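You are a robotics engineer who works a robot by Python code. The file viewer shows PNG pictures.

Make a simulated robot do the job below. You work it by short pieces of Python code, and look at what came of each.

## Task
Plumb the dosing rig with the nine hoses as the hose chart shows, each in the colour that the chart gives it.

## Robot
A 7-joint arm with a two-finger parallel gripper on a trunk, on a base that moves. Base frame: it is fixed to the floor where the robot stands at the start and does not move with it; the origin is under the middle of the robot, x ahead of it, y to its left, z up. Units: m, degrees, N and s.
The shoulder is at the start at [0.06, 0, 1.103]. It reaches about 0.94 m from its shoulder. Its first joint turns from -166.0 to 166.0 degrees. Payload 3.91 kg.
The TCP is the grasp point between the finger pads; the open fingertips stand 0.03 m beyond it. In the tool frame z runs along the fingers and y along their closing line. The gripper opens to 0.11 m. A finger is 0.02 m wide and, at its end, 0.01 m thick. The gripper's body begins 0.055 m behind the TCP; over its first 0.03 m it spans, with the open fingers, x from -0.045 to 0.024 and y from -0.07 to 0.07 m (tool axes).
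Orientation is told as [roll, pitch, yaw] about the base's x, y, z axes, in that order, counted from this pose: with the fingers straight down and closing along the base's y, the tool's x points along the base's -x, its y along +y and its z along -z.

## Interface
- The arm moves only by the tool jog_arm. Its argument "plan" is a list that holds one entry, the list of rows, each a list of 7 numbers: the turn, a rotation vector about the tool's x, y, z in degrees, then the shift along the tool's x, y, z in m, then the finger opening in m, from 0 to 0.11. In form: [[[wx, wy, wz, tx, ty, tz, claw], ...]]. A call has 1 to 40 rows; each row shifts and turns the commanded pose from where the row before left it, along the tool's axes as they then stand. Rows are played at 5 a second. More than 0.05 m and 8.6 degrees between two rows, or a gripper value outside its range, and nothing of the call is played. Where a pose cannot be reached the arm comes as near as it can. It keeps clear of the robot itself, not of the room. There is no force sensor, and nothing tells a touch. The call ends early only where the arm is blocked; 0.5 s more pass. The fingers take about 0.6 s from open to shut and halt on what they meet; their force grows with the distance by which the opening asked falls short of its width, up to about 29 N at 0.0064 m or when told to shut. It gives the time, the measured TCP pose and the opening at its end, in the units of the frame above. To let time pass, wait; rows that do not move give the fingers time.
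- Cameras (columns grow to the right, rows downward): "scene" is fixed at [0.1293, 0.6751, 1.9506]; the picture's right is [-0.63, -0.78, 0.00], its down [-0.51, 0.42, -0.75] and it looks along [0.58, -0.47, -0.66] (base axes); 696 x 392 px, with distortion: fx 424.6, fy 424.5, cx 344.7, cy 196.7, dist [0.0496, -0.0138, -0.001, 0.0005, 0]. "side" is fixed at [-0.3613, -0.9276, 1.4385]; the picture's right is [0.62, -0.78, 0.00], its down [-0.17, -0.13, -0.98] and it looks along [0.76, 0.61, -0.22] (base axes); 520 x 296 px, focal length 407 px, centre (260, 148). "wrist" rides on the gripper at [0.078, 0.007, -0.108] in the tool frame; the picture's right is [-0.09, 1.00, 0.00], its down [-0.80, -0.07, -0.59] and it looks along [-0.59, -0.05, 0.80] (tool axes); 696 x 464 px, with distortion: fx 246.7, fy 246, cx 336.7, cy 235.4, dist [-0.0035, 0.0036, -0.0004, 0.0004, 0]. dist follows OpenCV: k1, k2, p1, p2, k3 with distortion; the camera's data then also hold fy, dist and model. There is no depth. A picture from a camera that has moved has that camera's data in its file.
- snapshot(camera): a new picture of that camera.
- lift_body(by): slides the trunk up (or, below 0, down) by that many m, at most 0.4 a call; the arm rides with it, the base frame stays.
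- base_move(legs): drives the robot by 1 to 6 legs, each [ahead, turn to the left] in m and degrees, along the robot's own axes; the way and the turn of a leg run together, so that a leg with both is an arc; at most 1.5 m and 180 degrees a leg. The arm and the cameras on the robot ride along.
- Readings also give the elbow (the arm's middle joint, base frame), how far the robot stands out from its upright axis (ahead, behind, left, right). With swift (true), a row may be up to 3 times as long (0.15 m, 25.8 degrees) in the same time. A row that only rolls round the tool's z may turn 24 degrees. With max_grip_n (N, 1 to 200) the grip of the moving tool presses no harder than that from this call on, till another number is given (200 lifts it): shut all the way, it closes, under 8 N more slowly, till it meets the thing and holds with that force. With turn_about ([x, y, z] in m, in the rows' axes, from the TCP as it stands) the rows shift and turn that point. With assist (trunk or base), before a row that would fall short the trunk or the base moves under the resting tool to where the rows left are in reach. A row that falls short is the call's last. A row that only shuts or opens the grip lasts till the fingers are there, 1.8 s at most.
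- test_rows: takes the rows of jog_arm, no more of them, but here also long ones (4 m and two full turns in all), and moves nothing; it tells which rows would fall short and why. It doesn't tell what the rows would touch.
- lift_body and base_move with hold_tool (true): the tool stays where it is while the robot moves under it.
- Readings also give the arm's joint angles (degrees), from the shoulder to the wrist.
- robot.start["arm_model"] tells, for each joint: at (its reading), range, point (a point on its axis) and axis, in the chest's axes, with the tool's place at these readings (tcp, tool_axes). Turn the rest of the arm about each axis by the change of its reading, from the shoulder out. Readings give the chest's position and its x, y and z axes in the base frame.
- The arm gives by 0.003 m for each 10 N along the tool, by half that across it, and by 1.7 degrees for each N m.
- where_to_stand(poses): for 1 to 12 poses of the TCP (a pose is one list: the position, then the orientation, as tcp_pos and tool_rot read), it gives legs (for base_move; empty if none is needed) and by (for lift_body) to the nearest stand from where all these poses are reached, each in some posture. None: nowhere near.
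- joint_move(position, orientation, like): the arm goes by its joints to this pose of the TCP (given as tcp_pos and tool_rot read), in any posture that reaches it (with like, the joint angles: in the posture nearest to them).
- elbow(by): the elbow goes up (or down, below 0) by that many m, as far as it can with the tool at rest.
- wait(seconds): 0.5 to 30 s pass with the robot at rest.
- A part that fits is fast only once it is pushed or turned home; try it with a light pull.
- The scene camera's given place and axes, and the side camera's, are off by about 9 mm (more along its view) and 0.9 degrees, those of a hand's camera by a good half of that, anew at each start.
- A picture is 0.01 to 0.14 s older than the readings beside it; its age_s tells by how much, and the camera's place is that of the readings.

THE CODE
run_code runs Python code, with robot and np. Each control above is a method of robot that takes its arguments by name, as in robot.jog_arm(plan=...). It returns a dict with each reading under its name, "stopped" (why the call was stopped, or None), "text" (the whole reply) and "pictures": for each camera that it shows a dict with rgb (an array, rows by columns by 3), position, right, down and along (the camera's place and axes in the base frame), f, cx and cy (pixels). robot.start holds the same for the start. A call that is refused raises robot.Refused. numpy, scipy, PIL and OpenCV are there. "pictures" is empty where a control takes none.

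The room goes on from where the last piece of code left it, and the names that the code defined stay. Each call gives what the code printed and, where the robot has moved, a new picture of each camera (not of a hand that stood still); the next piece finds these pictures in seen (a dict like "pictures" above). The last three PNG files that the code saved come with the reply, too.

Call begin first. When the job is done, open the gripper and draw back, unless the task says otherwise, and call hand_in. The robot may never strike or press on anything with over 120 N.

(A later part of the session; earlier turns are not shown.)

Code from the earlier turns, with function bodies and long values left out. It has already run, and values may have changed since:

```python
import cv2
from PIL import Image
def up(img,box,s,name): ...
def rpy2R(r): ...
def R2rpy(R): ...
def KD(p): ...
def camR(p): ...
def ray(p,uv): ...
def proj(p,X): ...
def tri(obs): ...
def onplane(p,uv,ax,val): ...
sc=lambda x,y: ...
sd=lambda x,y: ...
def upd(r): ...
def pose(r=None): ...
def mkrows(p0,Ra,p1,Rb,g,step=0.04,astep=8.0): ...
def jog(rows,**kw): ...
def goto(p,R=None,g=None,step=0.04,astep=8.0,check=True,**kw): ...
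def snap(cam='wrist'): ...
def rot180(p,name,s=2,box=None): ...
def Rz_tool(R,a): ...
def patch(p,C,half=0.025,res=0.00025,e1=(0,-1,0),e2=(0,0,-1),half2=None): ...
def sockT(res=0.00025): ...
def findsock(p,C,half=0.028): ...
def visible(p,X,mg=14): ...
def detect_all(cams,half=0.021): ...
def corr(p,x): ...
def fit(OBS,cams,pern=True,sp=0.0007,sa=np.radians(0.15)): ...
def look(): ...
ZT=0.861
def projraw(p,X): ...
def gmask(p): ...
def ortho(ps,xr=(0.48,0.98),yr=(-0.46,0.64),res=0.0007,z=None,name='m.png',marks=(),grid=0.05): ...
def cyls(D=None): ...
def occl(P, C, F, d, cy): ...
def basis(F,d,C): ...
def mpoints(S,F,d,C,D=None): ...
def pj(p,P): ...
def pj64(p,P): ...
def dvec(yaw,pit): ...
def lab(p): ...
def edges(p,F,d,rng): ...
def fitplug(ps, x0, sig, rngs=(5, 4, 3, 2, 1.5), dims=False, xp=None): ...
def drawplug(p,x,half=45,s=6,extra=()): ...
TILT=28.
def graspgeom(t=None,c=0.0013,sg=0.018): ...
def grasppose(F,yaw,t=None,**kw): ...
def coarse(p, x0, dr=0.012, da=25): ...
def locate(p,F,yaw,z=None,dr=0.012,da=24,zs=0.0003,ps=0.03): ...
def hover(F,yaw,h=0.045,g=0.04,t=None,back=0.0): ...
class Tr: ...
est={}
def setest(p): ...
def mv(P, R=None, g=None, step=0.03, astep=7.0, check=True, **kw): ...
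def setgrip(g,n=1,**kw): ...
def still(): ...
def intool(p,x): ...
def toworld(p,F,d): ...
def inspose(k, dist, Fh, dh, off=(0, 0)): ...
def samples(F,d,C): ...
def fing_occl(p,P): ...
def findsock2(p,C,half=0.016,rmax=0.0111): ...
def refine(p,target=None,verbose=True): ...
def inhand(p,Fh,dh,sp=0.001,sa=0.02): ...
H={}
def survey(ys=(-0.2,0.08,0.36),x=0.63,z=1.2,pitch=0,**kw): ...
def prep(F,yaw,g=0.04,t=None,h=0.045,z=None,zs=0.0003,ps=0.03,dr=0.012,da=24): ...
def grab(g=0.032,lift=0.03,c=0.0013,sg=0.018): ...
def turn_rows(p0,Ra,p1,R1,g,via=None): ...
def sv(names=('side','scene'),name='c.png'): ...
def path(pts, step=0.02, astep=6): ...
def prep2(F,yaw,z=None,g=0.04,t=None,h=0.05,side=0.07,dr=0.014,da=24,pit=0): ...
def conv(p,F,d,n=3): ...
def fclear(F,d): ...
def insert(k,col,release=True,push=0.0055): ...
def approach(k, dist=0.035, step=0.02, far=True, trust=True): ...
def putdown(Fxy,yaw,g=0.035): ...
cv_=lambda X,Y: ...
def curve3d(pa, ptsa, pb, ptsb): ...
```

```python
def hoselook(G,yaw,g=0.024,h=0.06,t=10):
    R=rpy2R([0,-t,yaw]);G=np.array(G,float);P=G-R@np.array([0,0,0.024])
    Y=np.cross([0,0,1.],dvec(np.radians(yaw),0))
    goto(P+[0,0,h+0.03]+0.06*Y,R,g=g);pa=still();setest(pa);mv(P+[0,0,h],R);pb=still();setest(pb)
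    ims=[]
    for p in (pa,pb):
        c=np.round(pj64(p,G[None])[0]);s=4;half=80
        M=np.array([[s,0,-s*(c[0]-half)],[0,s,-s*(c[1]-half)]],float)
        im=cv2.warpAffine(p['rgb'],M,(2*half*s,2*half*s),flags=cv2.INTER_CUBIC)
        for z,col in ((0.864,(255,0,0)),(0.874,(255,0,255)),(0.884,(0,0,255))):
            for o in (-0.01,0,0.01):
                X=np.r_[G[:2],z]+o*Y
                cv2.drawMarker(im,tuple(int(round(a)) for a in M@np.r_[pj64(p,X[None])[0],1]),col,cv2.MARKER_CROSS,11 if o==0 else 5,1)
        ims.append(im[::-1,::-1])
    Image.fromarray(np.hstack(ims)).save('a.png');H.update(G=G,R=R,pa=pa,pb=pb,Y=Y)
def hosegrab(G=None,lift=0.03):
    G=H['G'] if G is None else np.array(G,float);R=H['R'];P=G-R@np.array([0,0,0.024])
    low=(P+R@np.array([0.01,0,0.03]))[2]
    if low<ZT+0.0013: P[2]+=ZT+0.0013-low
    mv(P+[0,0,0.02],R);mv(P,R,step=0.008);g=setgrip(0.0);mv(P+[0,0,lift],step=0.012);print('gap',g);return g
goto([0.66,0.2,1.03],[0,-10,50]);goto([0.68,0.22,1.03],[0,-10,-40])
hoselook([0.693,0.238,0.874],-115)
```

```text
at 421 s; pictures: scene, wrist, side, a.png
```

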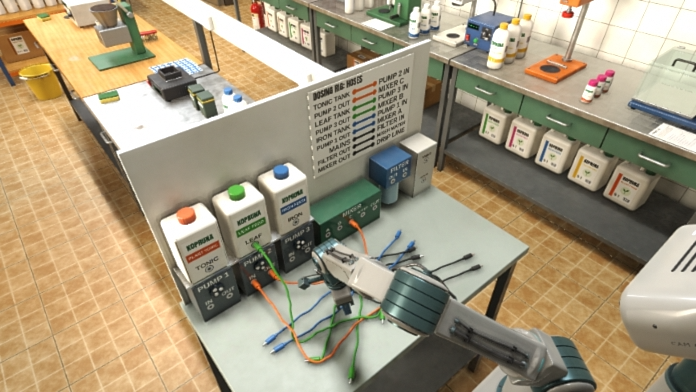

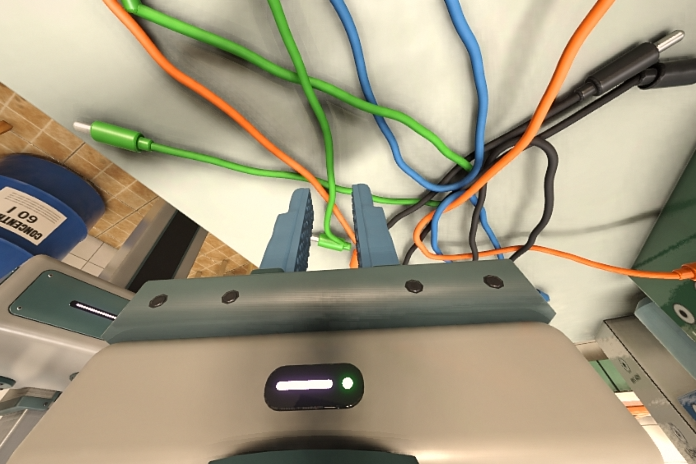

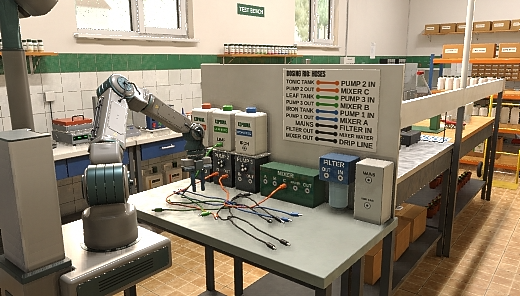

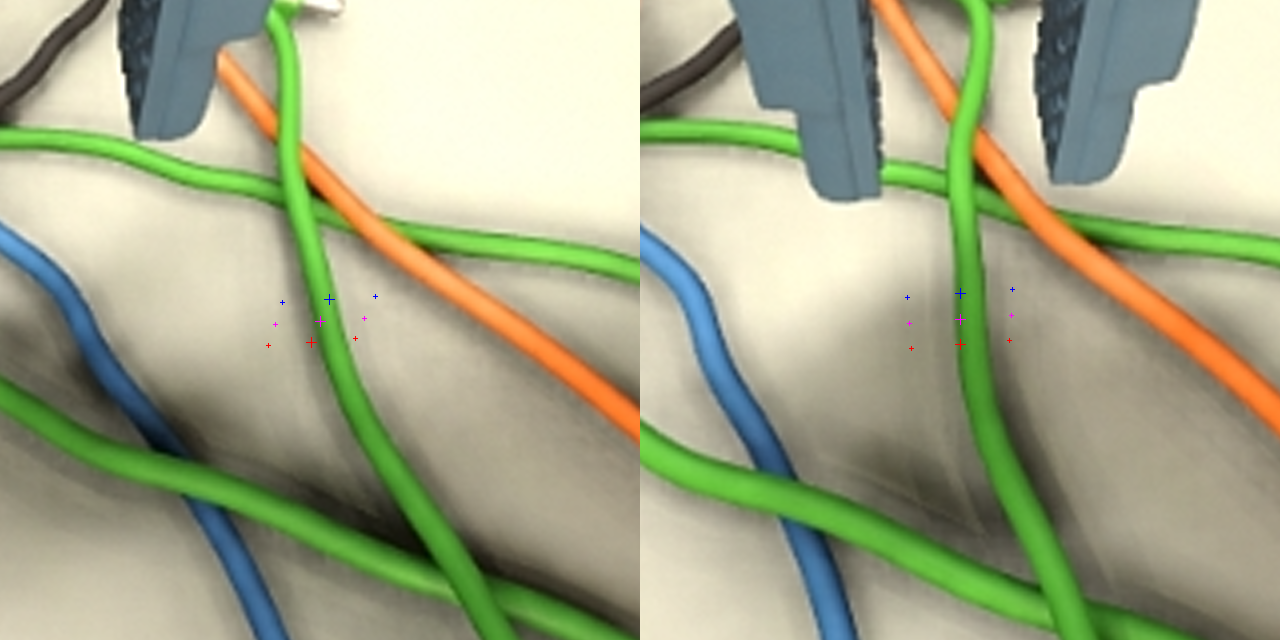

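```python
setgrip(0.016)
g=hosegrab(H['G']-0.0025*H['Y']-0.003*dvec(np.radians(-115),0))
if 0.003<g<0.007:
    path([([0.67,0.23,1.02],[0,0,-110]),([0.61,0.19,1.0],[0,10,-95])],step=0.012);robot.wait(seconds=1);sv(name='a.png');e=look()
```

```text
gap 0.0051
at 430 s; pictures: scene, wrist, side, a.png
```

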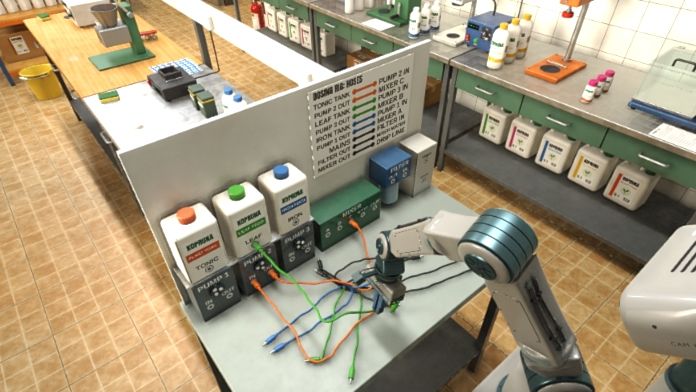

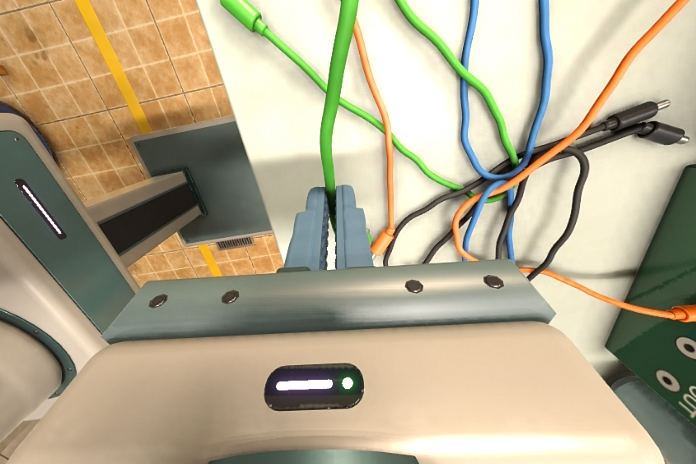

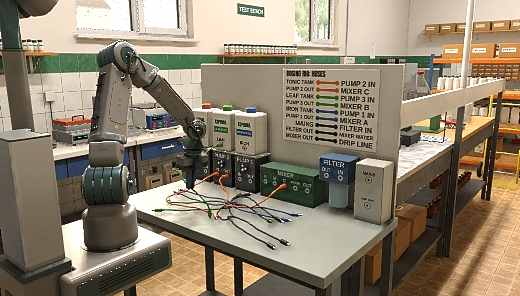

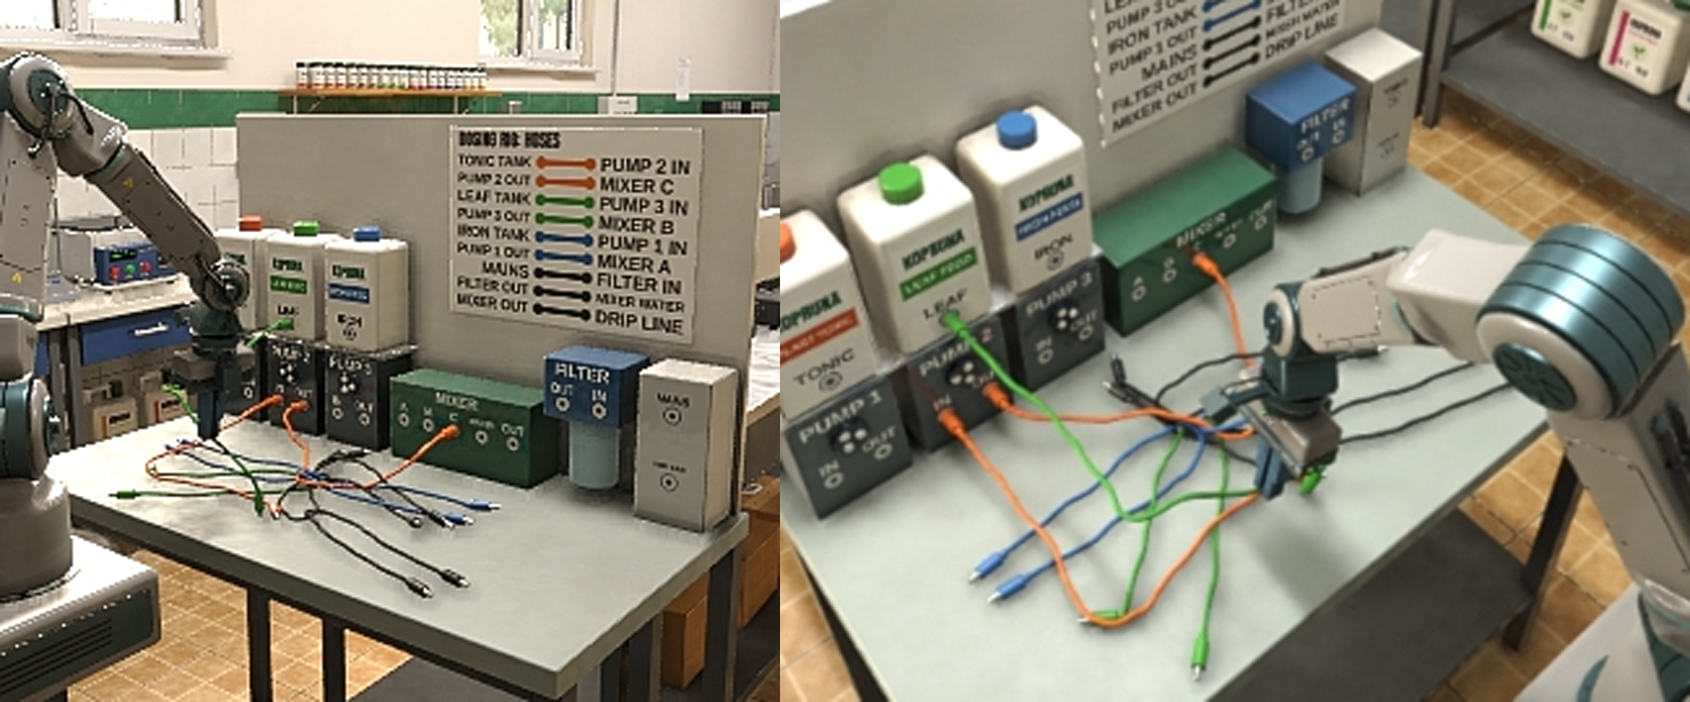

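```python
path([([0.59,0.17,1.0],[0,10,-95]),([0.595,0.20,0.975],[0,8,-95]),([0.60,0.27,0.915],[0,-8,-95])],step=0.008)
setgrip(0.022);mv([0.61,0.27,0.98],step=0.015);goto([0.62,0.2,1.02],[0,0,-60],g=0.11);e=still()
ortho([e],xr=(0.5,0.8),yr=(-0.05,0.45),res=0.0005);
```

```text
at 439 s; pictures: scene, wrist, side, m.png
```

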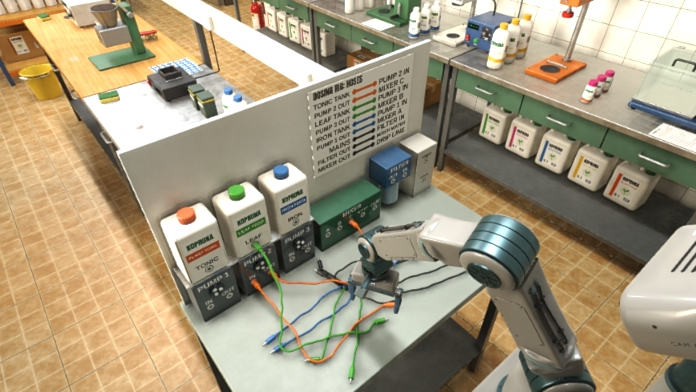

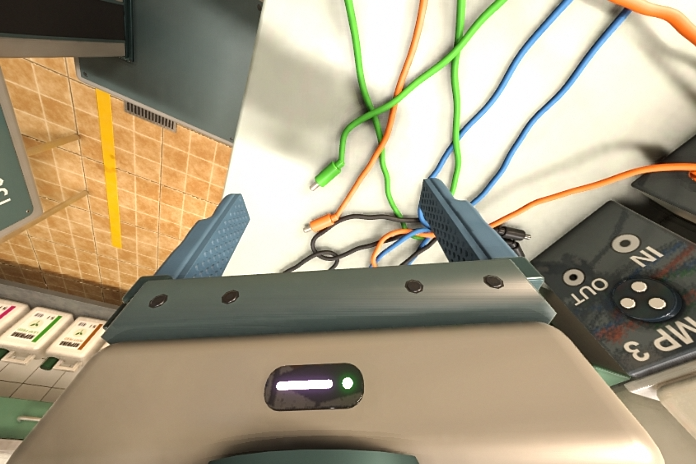

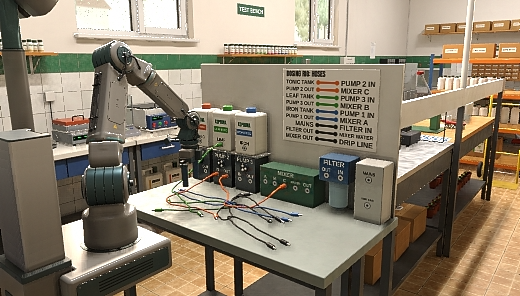

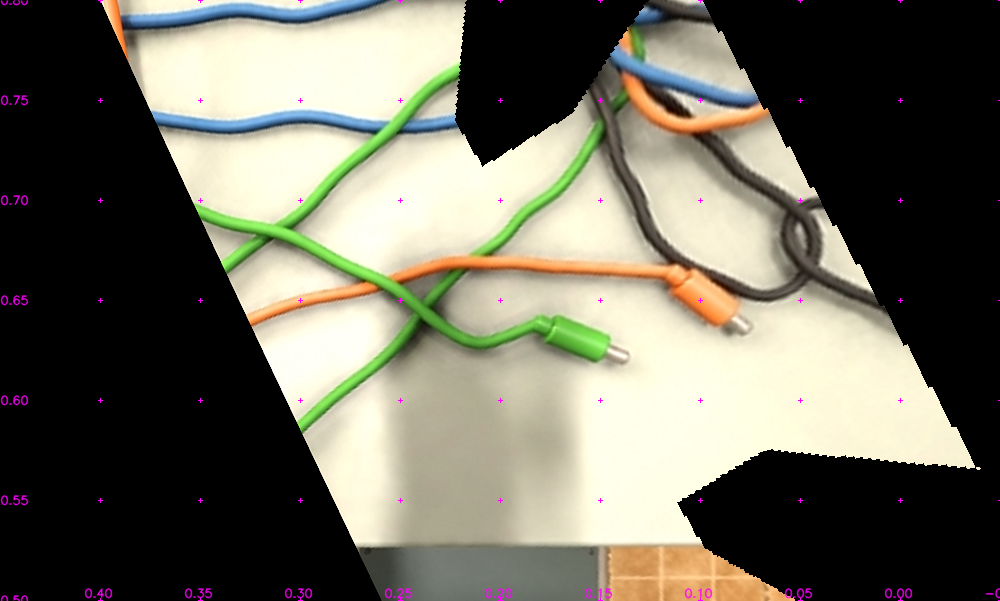

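```python
q=prep([0.626,0.148],-112)
if q>0.6 and grab():
    path([([0.64,0.14,1.04],[0,-28,-90]),([0.72,0.15,1.07],[0,-28,-45]),([0.82,0.235,0.99],[0,-28,0])],step=0.015)
    approach('p3in');sv(name='c.png')
```

```text
plug [0.6242 0.1501 0.8684] [-112.005     0.4368] q 0.89 n 58 [-62.1, 53.7, -56.5, 106.8, 23.4, 58.2, 108.9]
 before closing [-13.   -0.4  34.5] [-0.8863 -0.0047  0.463 ] q 0.92
 inhand [-13.    0.4  35.1] tilt 27.7 yaw -0.1 q 0.93 n 41
 gap 0.0134 0.0134
 conv [-12.5   0.4  34. ] tilt 28.6 yaw -0.4 q 0.93 n 41 clear 4.0
 refine [-0.3 -0.1 -1.6] [ 0.    0.04 -0.06] [('p1out', 0.06), ('p3in', 0.11), ('A', 0.01), ('B', 0.08)]
 conv [-10.7   0.6  31.5] tilt 29.1 yaw -0.4 q 0.82 n 40 clear 1.3
 use [-12.3   0.4  34. ] F0 [-13.    0.2  34.5]
at 457 s; pictures: scene, wrist, side, a.png, b.png, c.png
```

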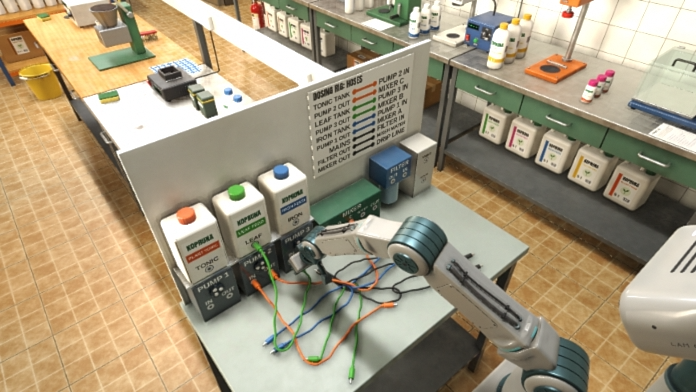

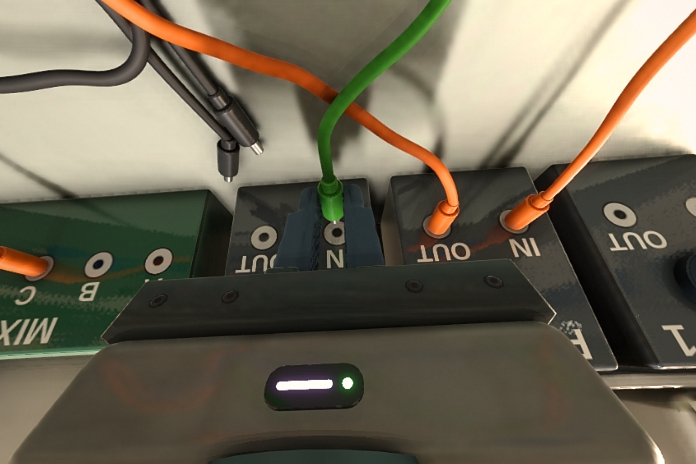

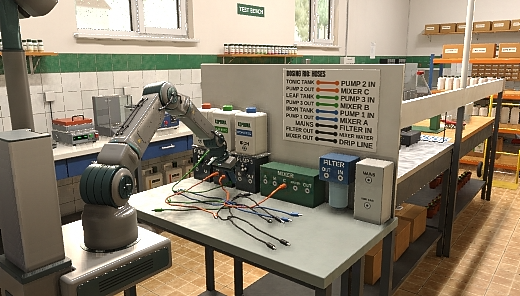

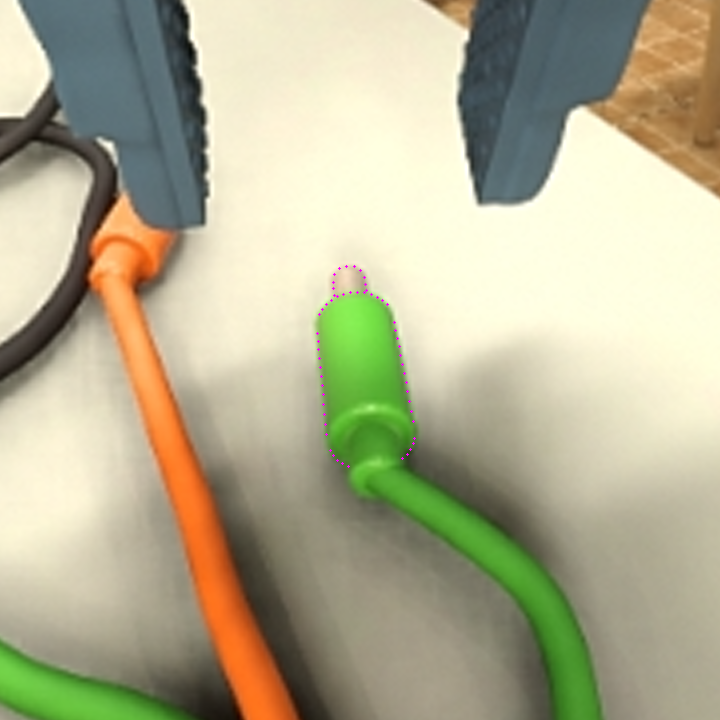

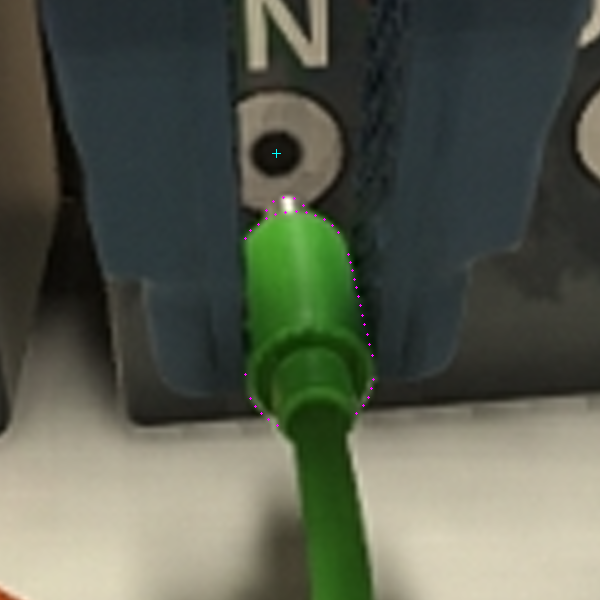

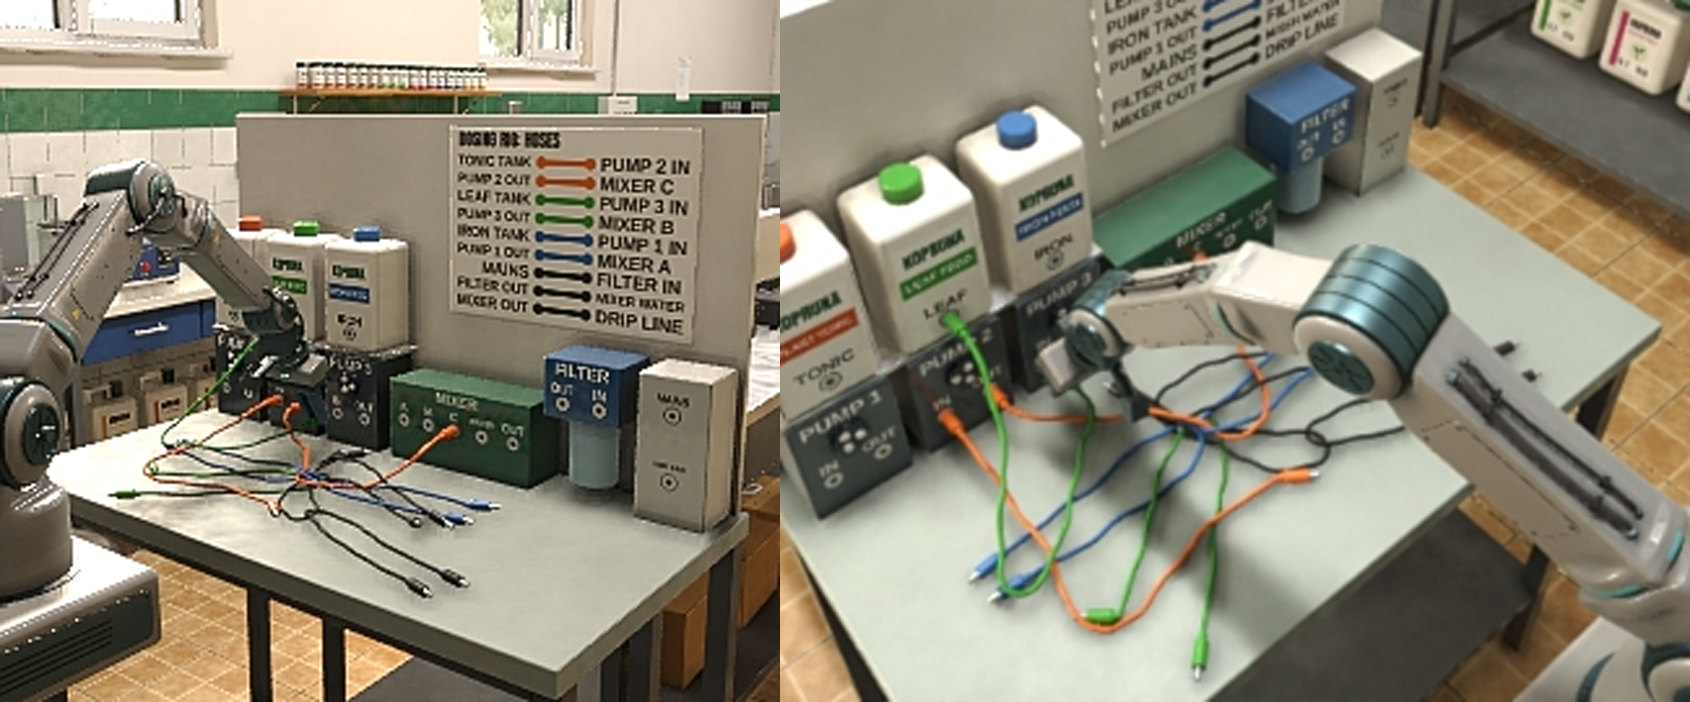

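```python
if insert('p3in','green'): SV=survey()
```

```text
refine [-0.3 -0.2 -0.8] [ 0.07  0.02 -0.03] [('p1out', 0.0), ('A', 0.02), ('B', 0.03)]
 inhand [-12.    0.4  33.4] tilt 27.5 yaw -0.4 q 0.92 n 42
  cmd 6.0 face [-8.2  0.1  0.5] [0.  1.3] q 0.78 [ 0.3  0.  -0.4]
  cmd -5.5 face [-0.7  0.2  1. ] [0.2 1.1] q 0.71 [ 0.2 -0.  -0.5]
  cmd 2.2 face [-0.8  0.2  0.7] [-0.   1.8] q 0.74 [ 0.2 -0.  -0.4]
  released: face [-0.3  0.1  0.1] [-0.1 -0.1] q 0.86
insert p3in True
at 475 s; pictures: scene, wrist, side, c.png, m.png
```

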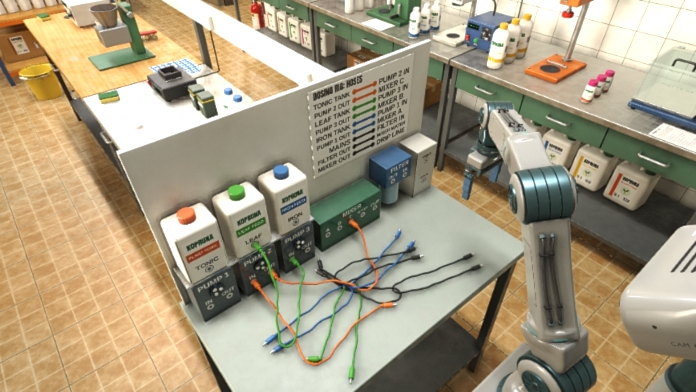

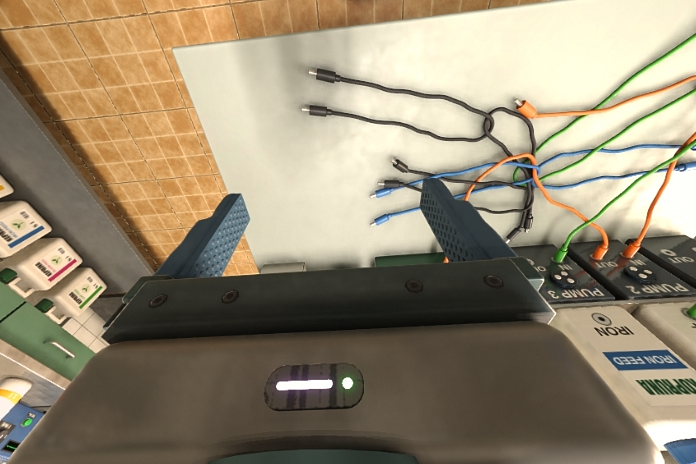

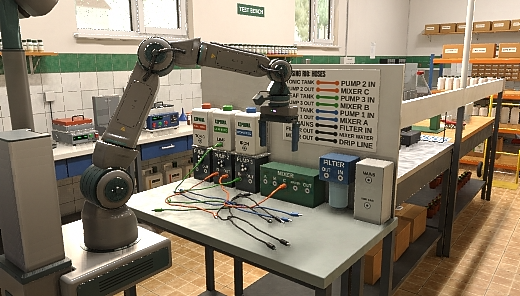

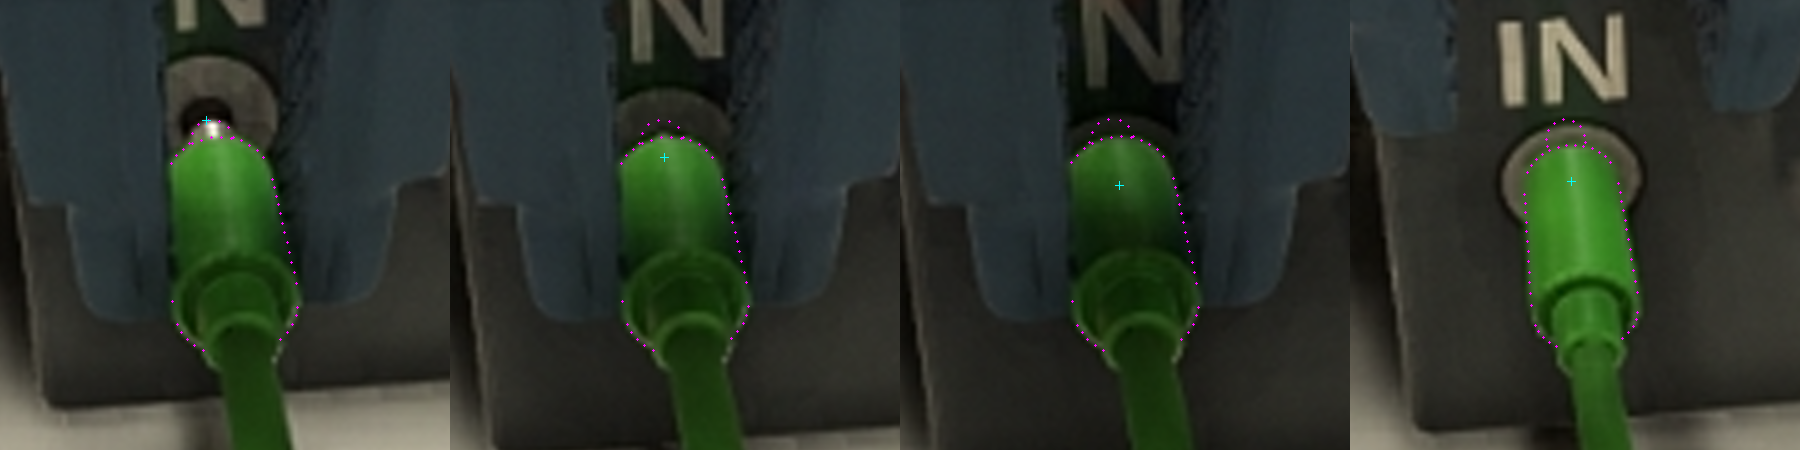

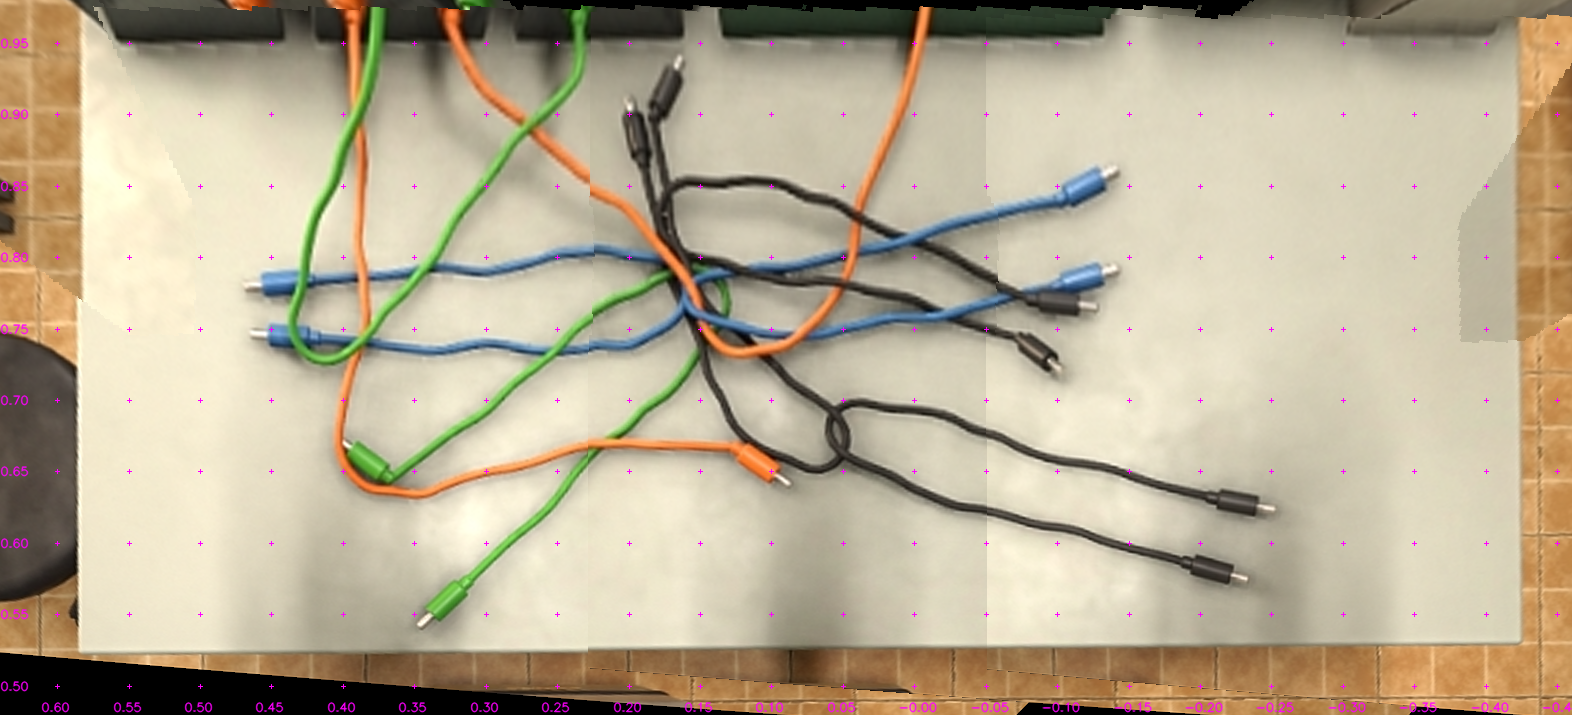

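```python
goto([0.70,-0.08,1.08],[0,-15,-70],g=0.04)
prep2([0.726,-0.094],-130,side=-0.06)
```

```text
plug [ 0.7212 -0.0984  0.8771] [-131.375    17.7969] q 0.78 n 122 [-25.3, 64.3, -58.5, 82.8, 27.2, 67.2, 99.4]
at 483 s; pictures: scene, wrist, side, a.png
```

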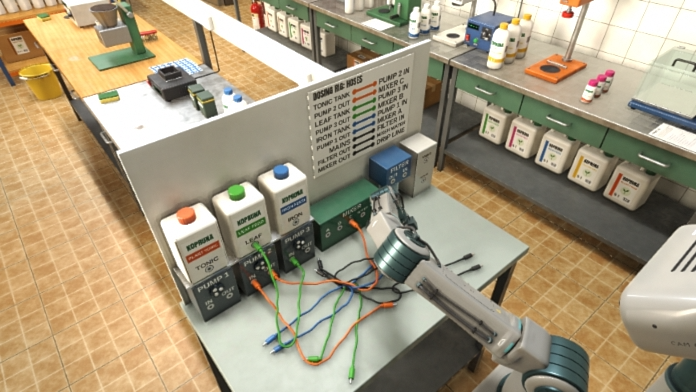

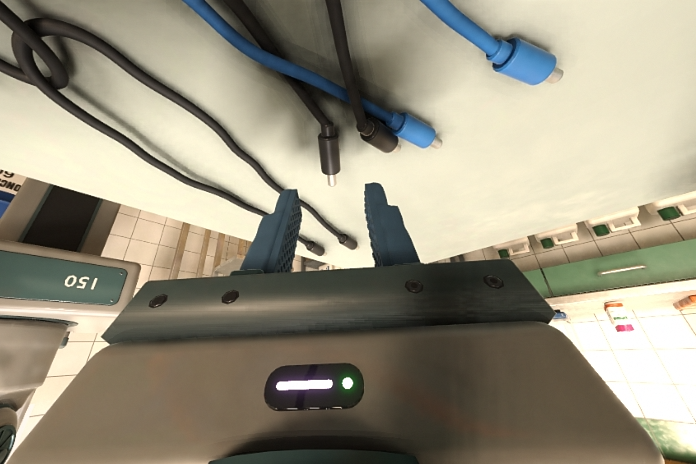

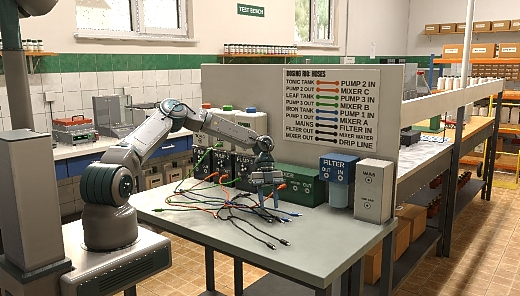

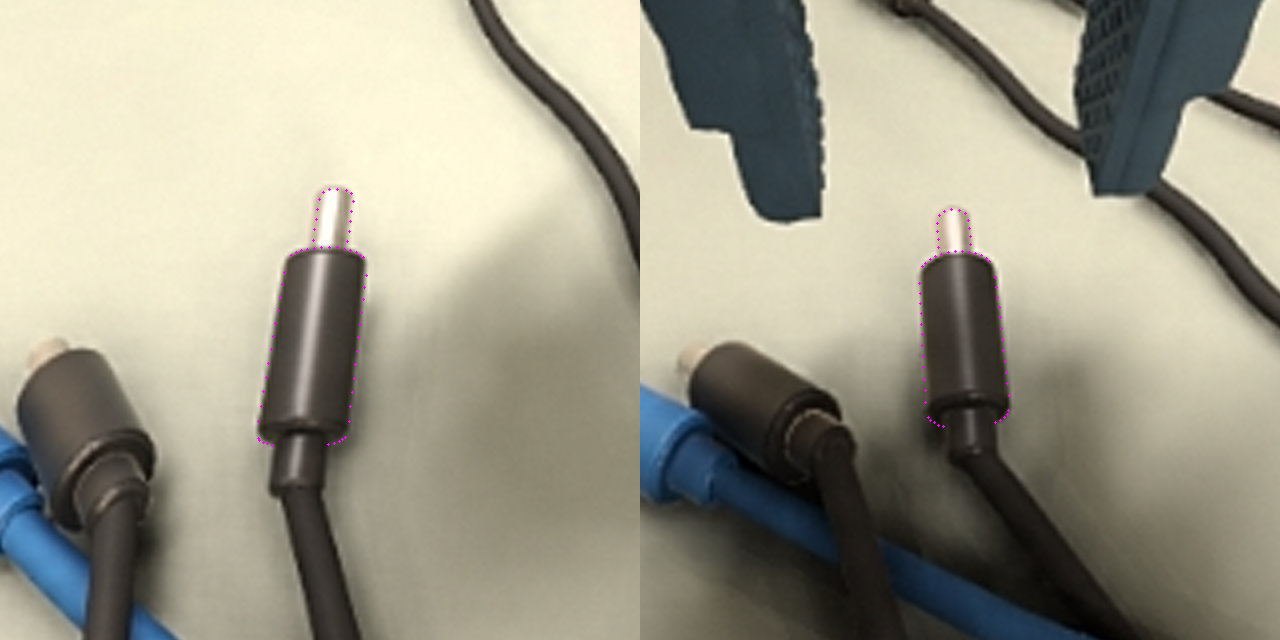

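```python
def gpose(x,t,c=0.0013,sg=0.018,xg=0.003,dl=0.0055):
    R=rpy2R([0,-t,np.degrees(x[3])]);Pc=x[:3]-sg*dvec(x[3],x[4])
    P=Pc-R@np.array([xg,0,0.03-dl])
    low=(P+R@np.array([0.01,0,0.03]))[2]
    if low<ZT+c: P=P-R[:,2]*(ZT+c-low)/-R[2,2]
    return P,R
def grab2(t=None,g=0.03,lift=0.03,**kw):
    xx=H['x'].copy()
    if t is None: t=float(np.clip(TILT+np.degrees(xx[4]),15,38))
    P,R=gpose(xx,t,**kw)
    mv(P+[0,0,0.03],R,g=g);mv(P+[0,0,0.012],R)
    p2=still();x2,q,n=fitplug([p2],xx,[.01,.01,.0005,.3,.03],rngs=(5,4,3,2,1.5))
    if q>0.5:
        dz=p2['pt'][2]-est['P'][2];setest(p2);est['P'][2]-=dz/2
        P,R=gpose(x2,t,**kw)
    else: print('low q',q);x2=xx
    mv(P,R,step=0.006)
    p3=still();x3,q,n=fitplug([p3],x2,[.01,.01,.0012,.3,.02],rngs=(4,3,2,1.5));F0,d0=intool(p3,x3)
    print(' before closing',np.round(F0*1000,1),d0,'q %.2f'%q)
    gap=setgrip(0.0);F0[1]=0.0002;d0[1]=0;d0/=np.linalg.norm(d0)
    mv(est['P']+[0,0,lift],step=0.012)
    p4=still();Fh,dh,x4=inhand(p4,F0,d0);print(' gap',gap,p4['gap'])
    H.update(F0=F0,d0=d0,F=Fh,d=dh)
    Image.fromarray(np.hstack([drawplug(p3,x3,50,5),drawplug(p4,x4,50,5)])).save('b.png')
    return 0.0115<p4['gap']<0.0155
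ok=grab2(t=37,g=0.026)
if ok:
    path([([0.72,-0.12,1.0],[0,-35,-110]),([0.72,-0.14,1.10],[0,-35,-90])],step=0.012);sv(name='a.png')
```

```text
before closing [-13.7   0.8  29.2] [-0.9534  0.      0.3016] q 0.83
 inhand [-13.7   0.4  29.1] tilt 17.8 yaw 0.3 q 0.63 n 46
 gap 0.0135 0.0134
at 493 s; pictures: scene, wrist, side, b.png, a.png
```

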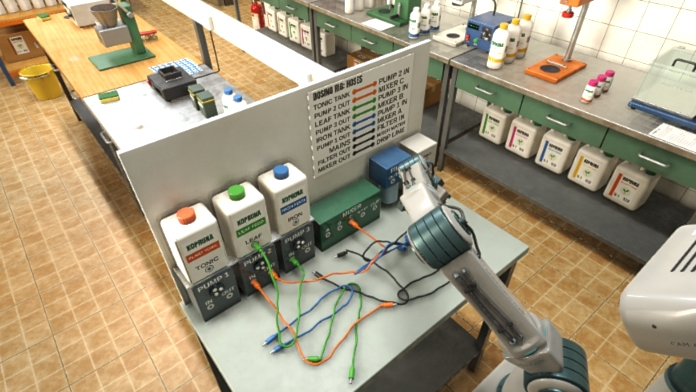

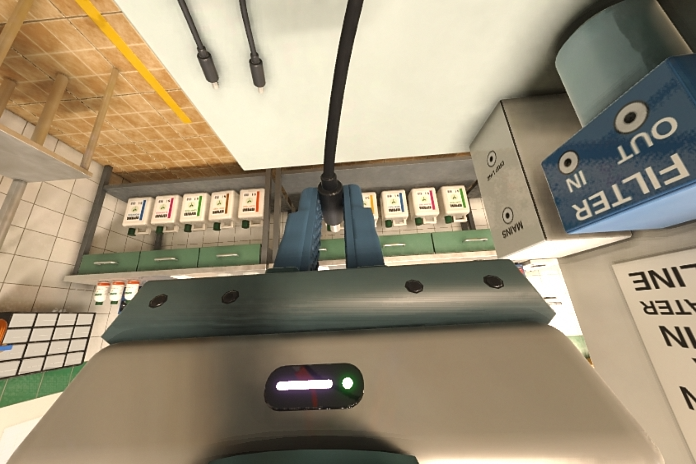

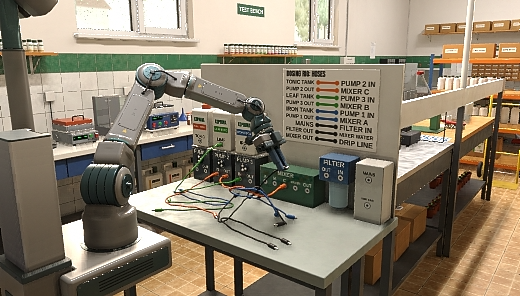

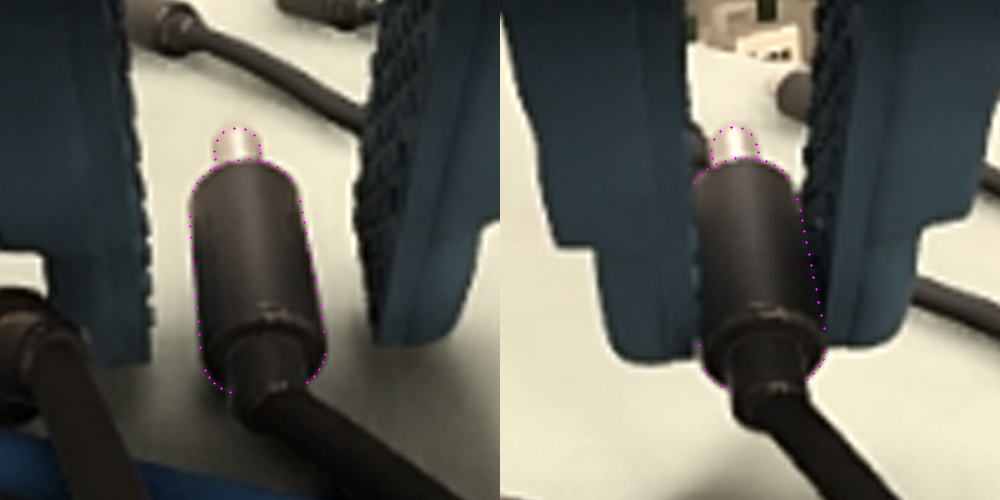

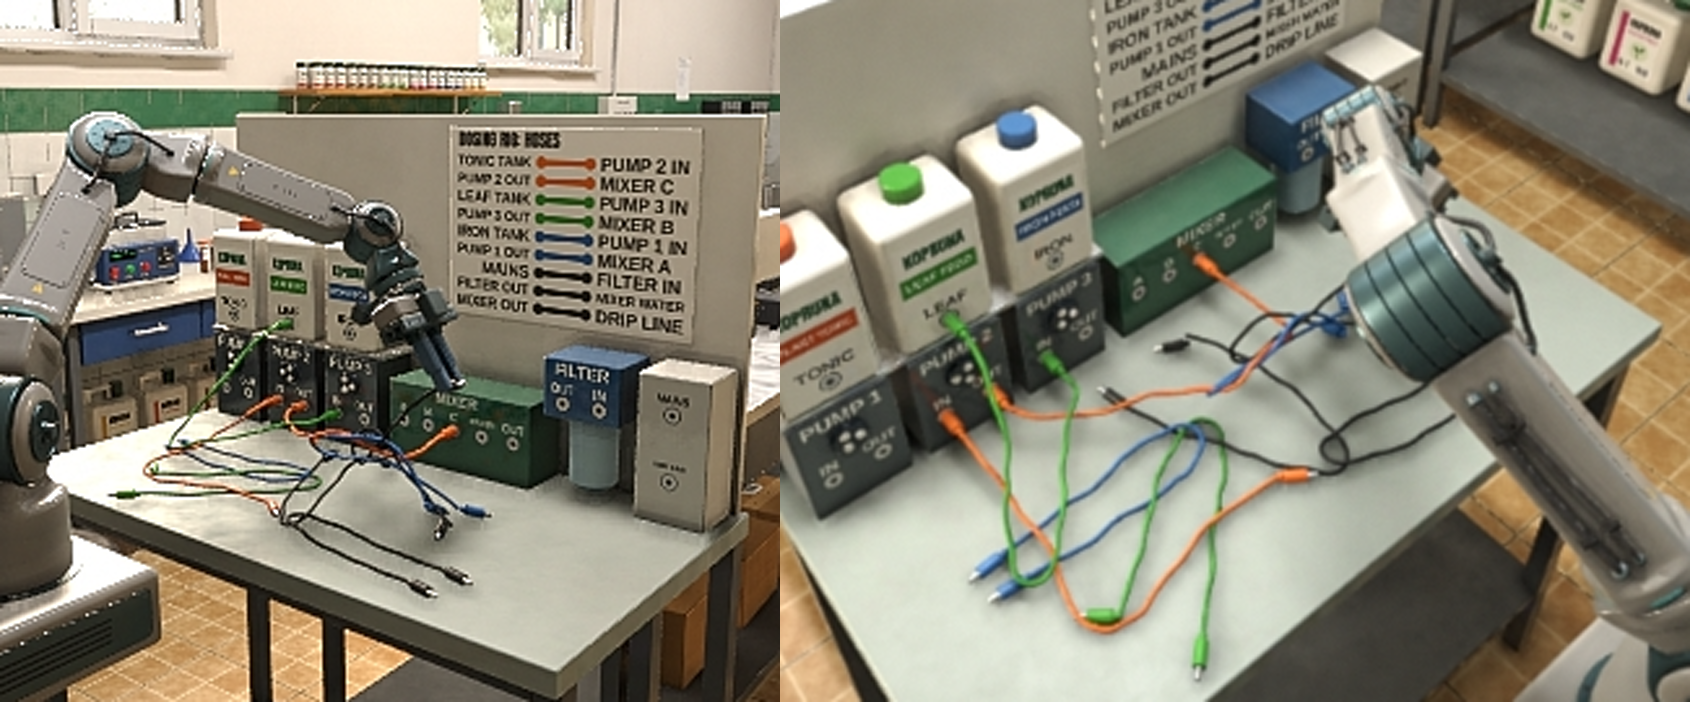

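```python
def chk():
    p=still();print('dev',np.round((p['pt']-est['P'])*1000,1),'gap',p['gap']);return inhand(p,H['F'],H['d'],sa=0.06)
path([([0.72,-0.13,1.20],[0,-45,-70])],step=0.012);chk();sv(name='a.png')
path([([0.72,-0.12,1.28],[0,-50,-50])],step=0.012);chk();sv(name='c.png')
```

```text
dev [ 0.8 -0.2 -0.7] gap 0.0134
 inhand [-13.6   0.4  29.2] tilt 18.4 yaw -0.2 q 0.70 n 46
dev [ 1.9 -1.1  1.2] gap 0.0134
 inhand [-13.9   0.4  29.3] tilt 17.2 yaw -0.0 q 0.59 n 46
at 502 s; pictures: scene, wrist, side, a.png, c.png
```

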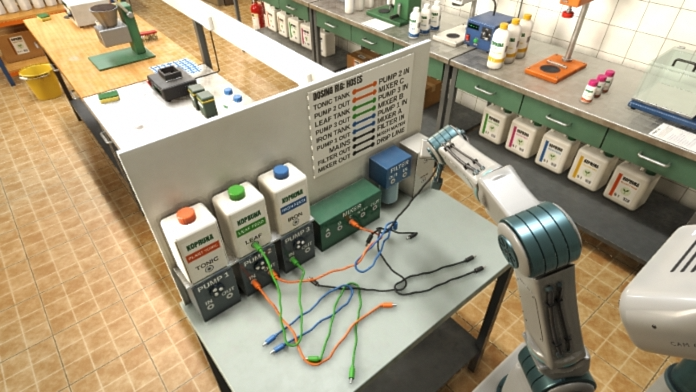

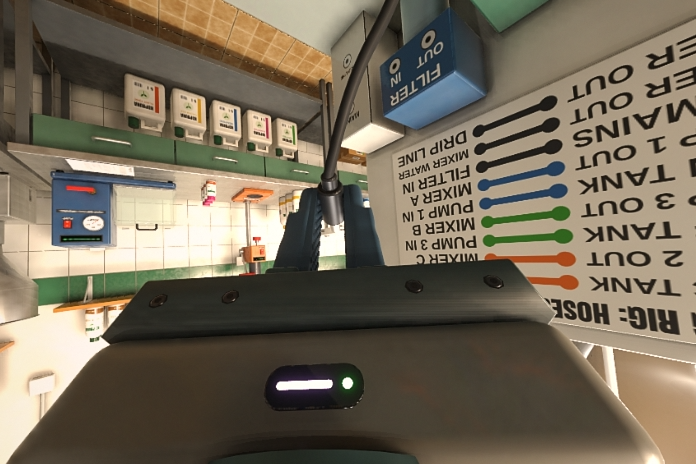

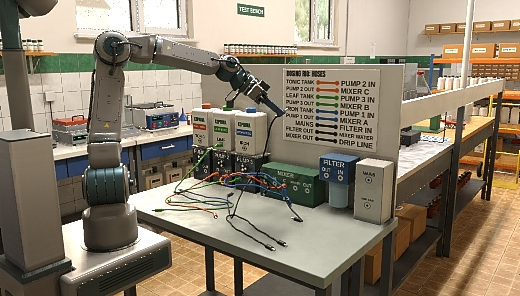

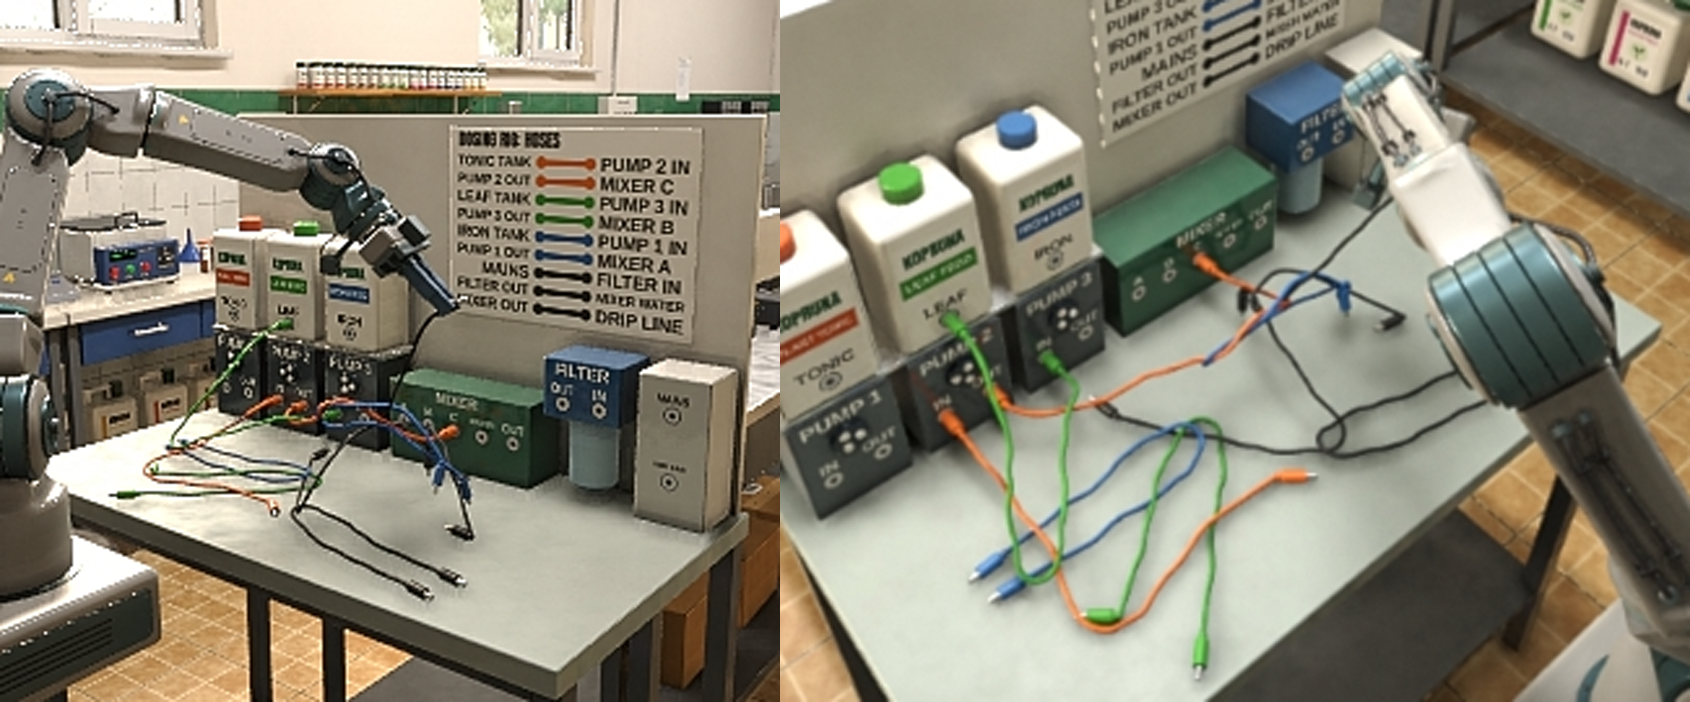

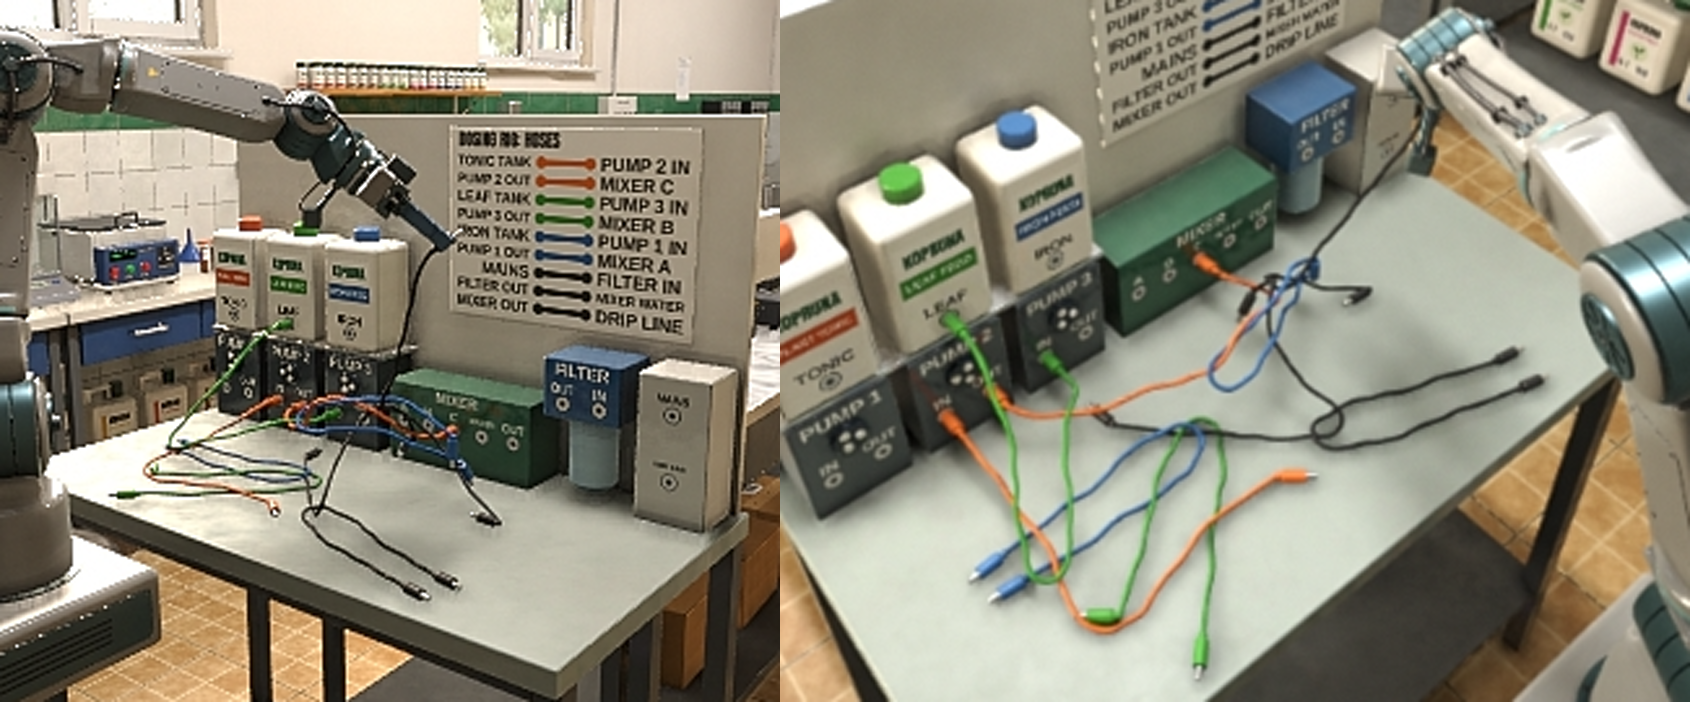

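```python
path([([0.73,-0.24,1.20],[0,-40,-70]),([0.74,-0.34,1.08],[0,-30,-85])],step=0.012);chk();sv(name='a.png')
path([([0.74,-0.42,1.06],[0,-30,-85])],step=0.008);chk();sv(name='c.png')
```

```text
dev [ 1.1 -1.  -0.6] gap 0.0134
 inhand [-14.2   0.3  29.9] tilt 17.3 yaw -0.2 q 0.71 n 45
dev [ 1.  -0.4 -0.6] gap 0.0134
 inhand [-14.3   0.3  29.8] tilt 17.0 yaw -0.2 q 0.69 n 45
at 514 s; pictures: scene, wrist, side, a.png, c.png
```

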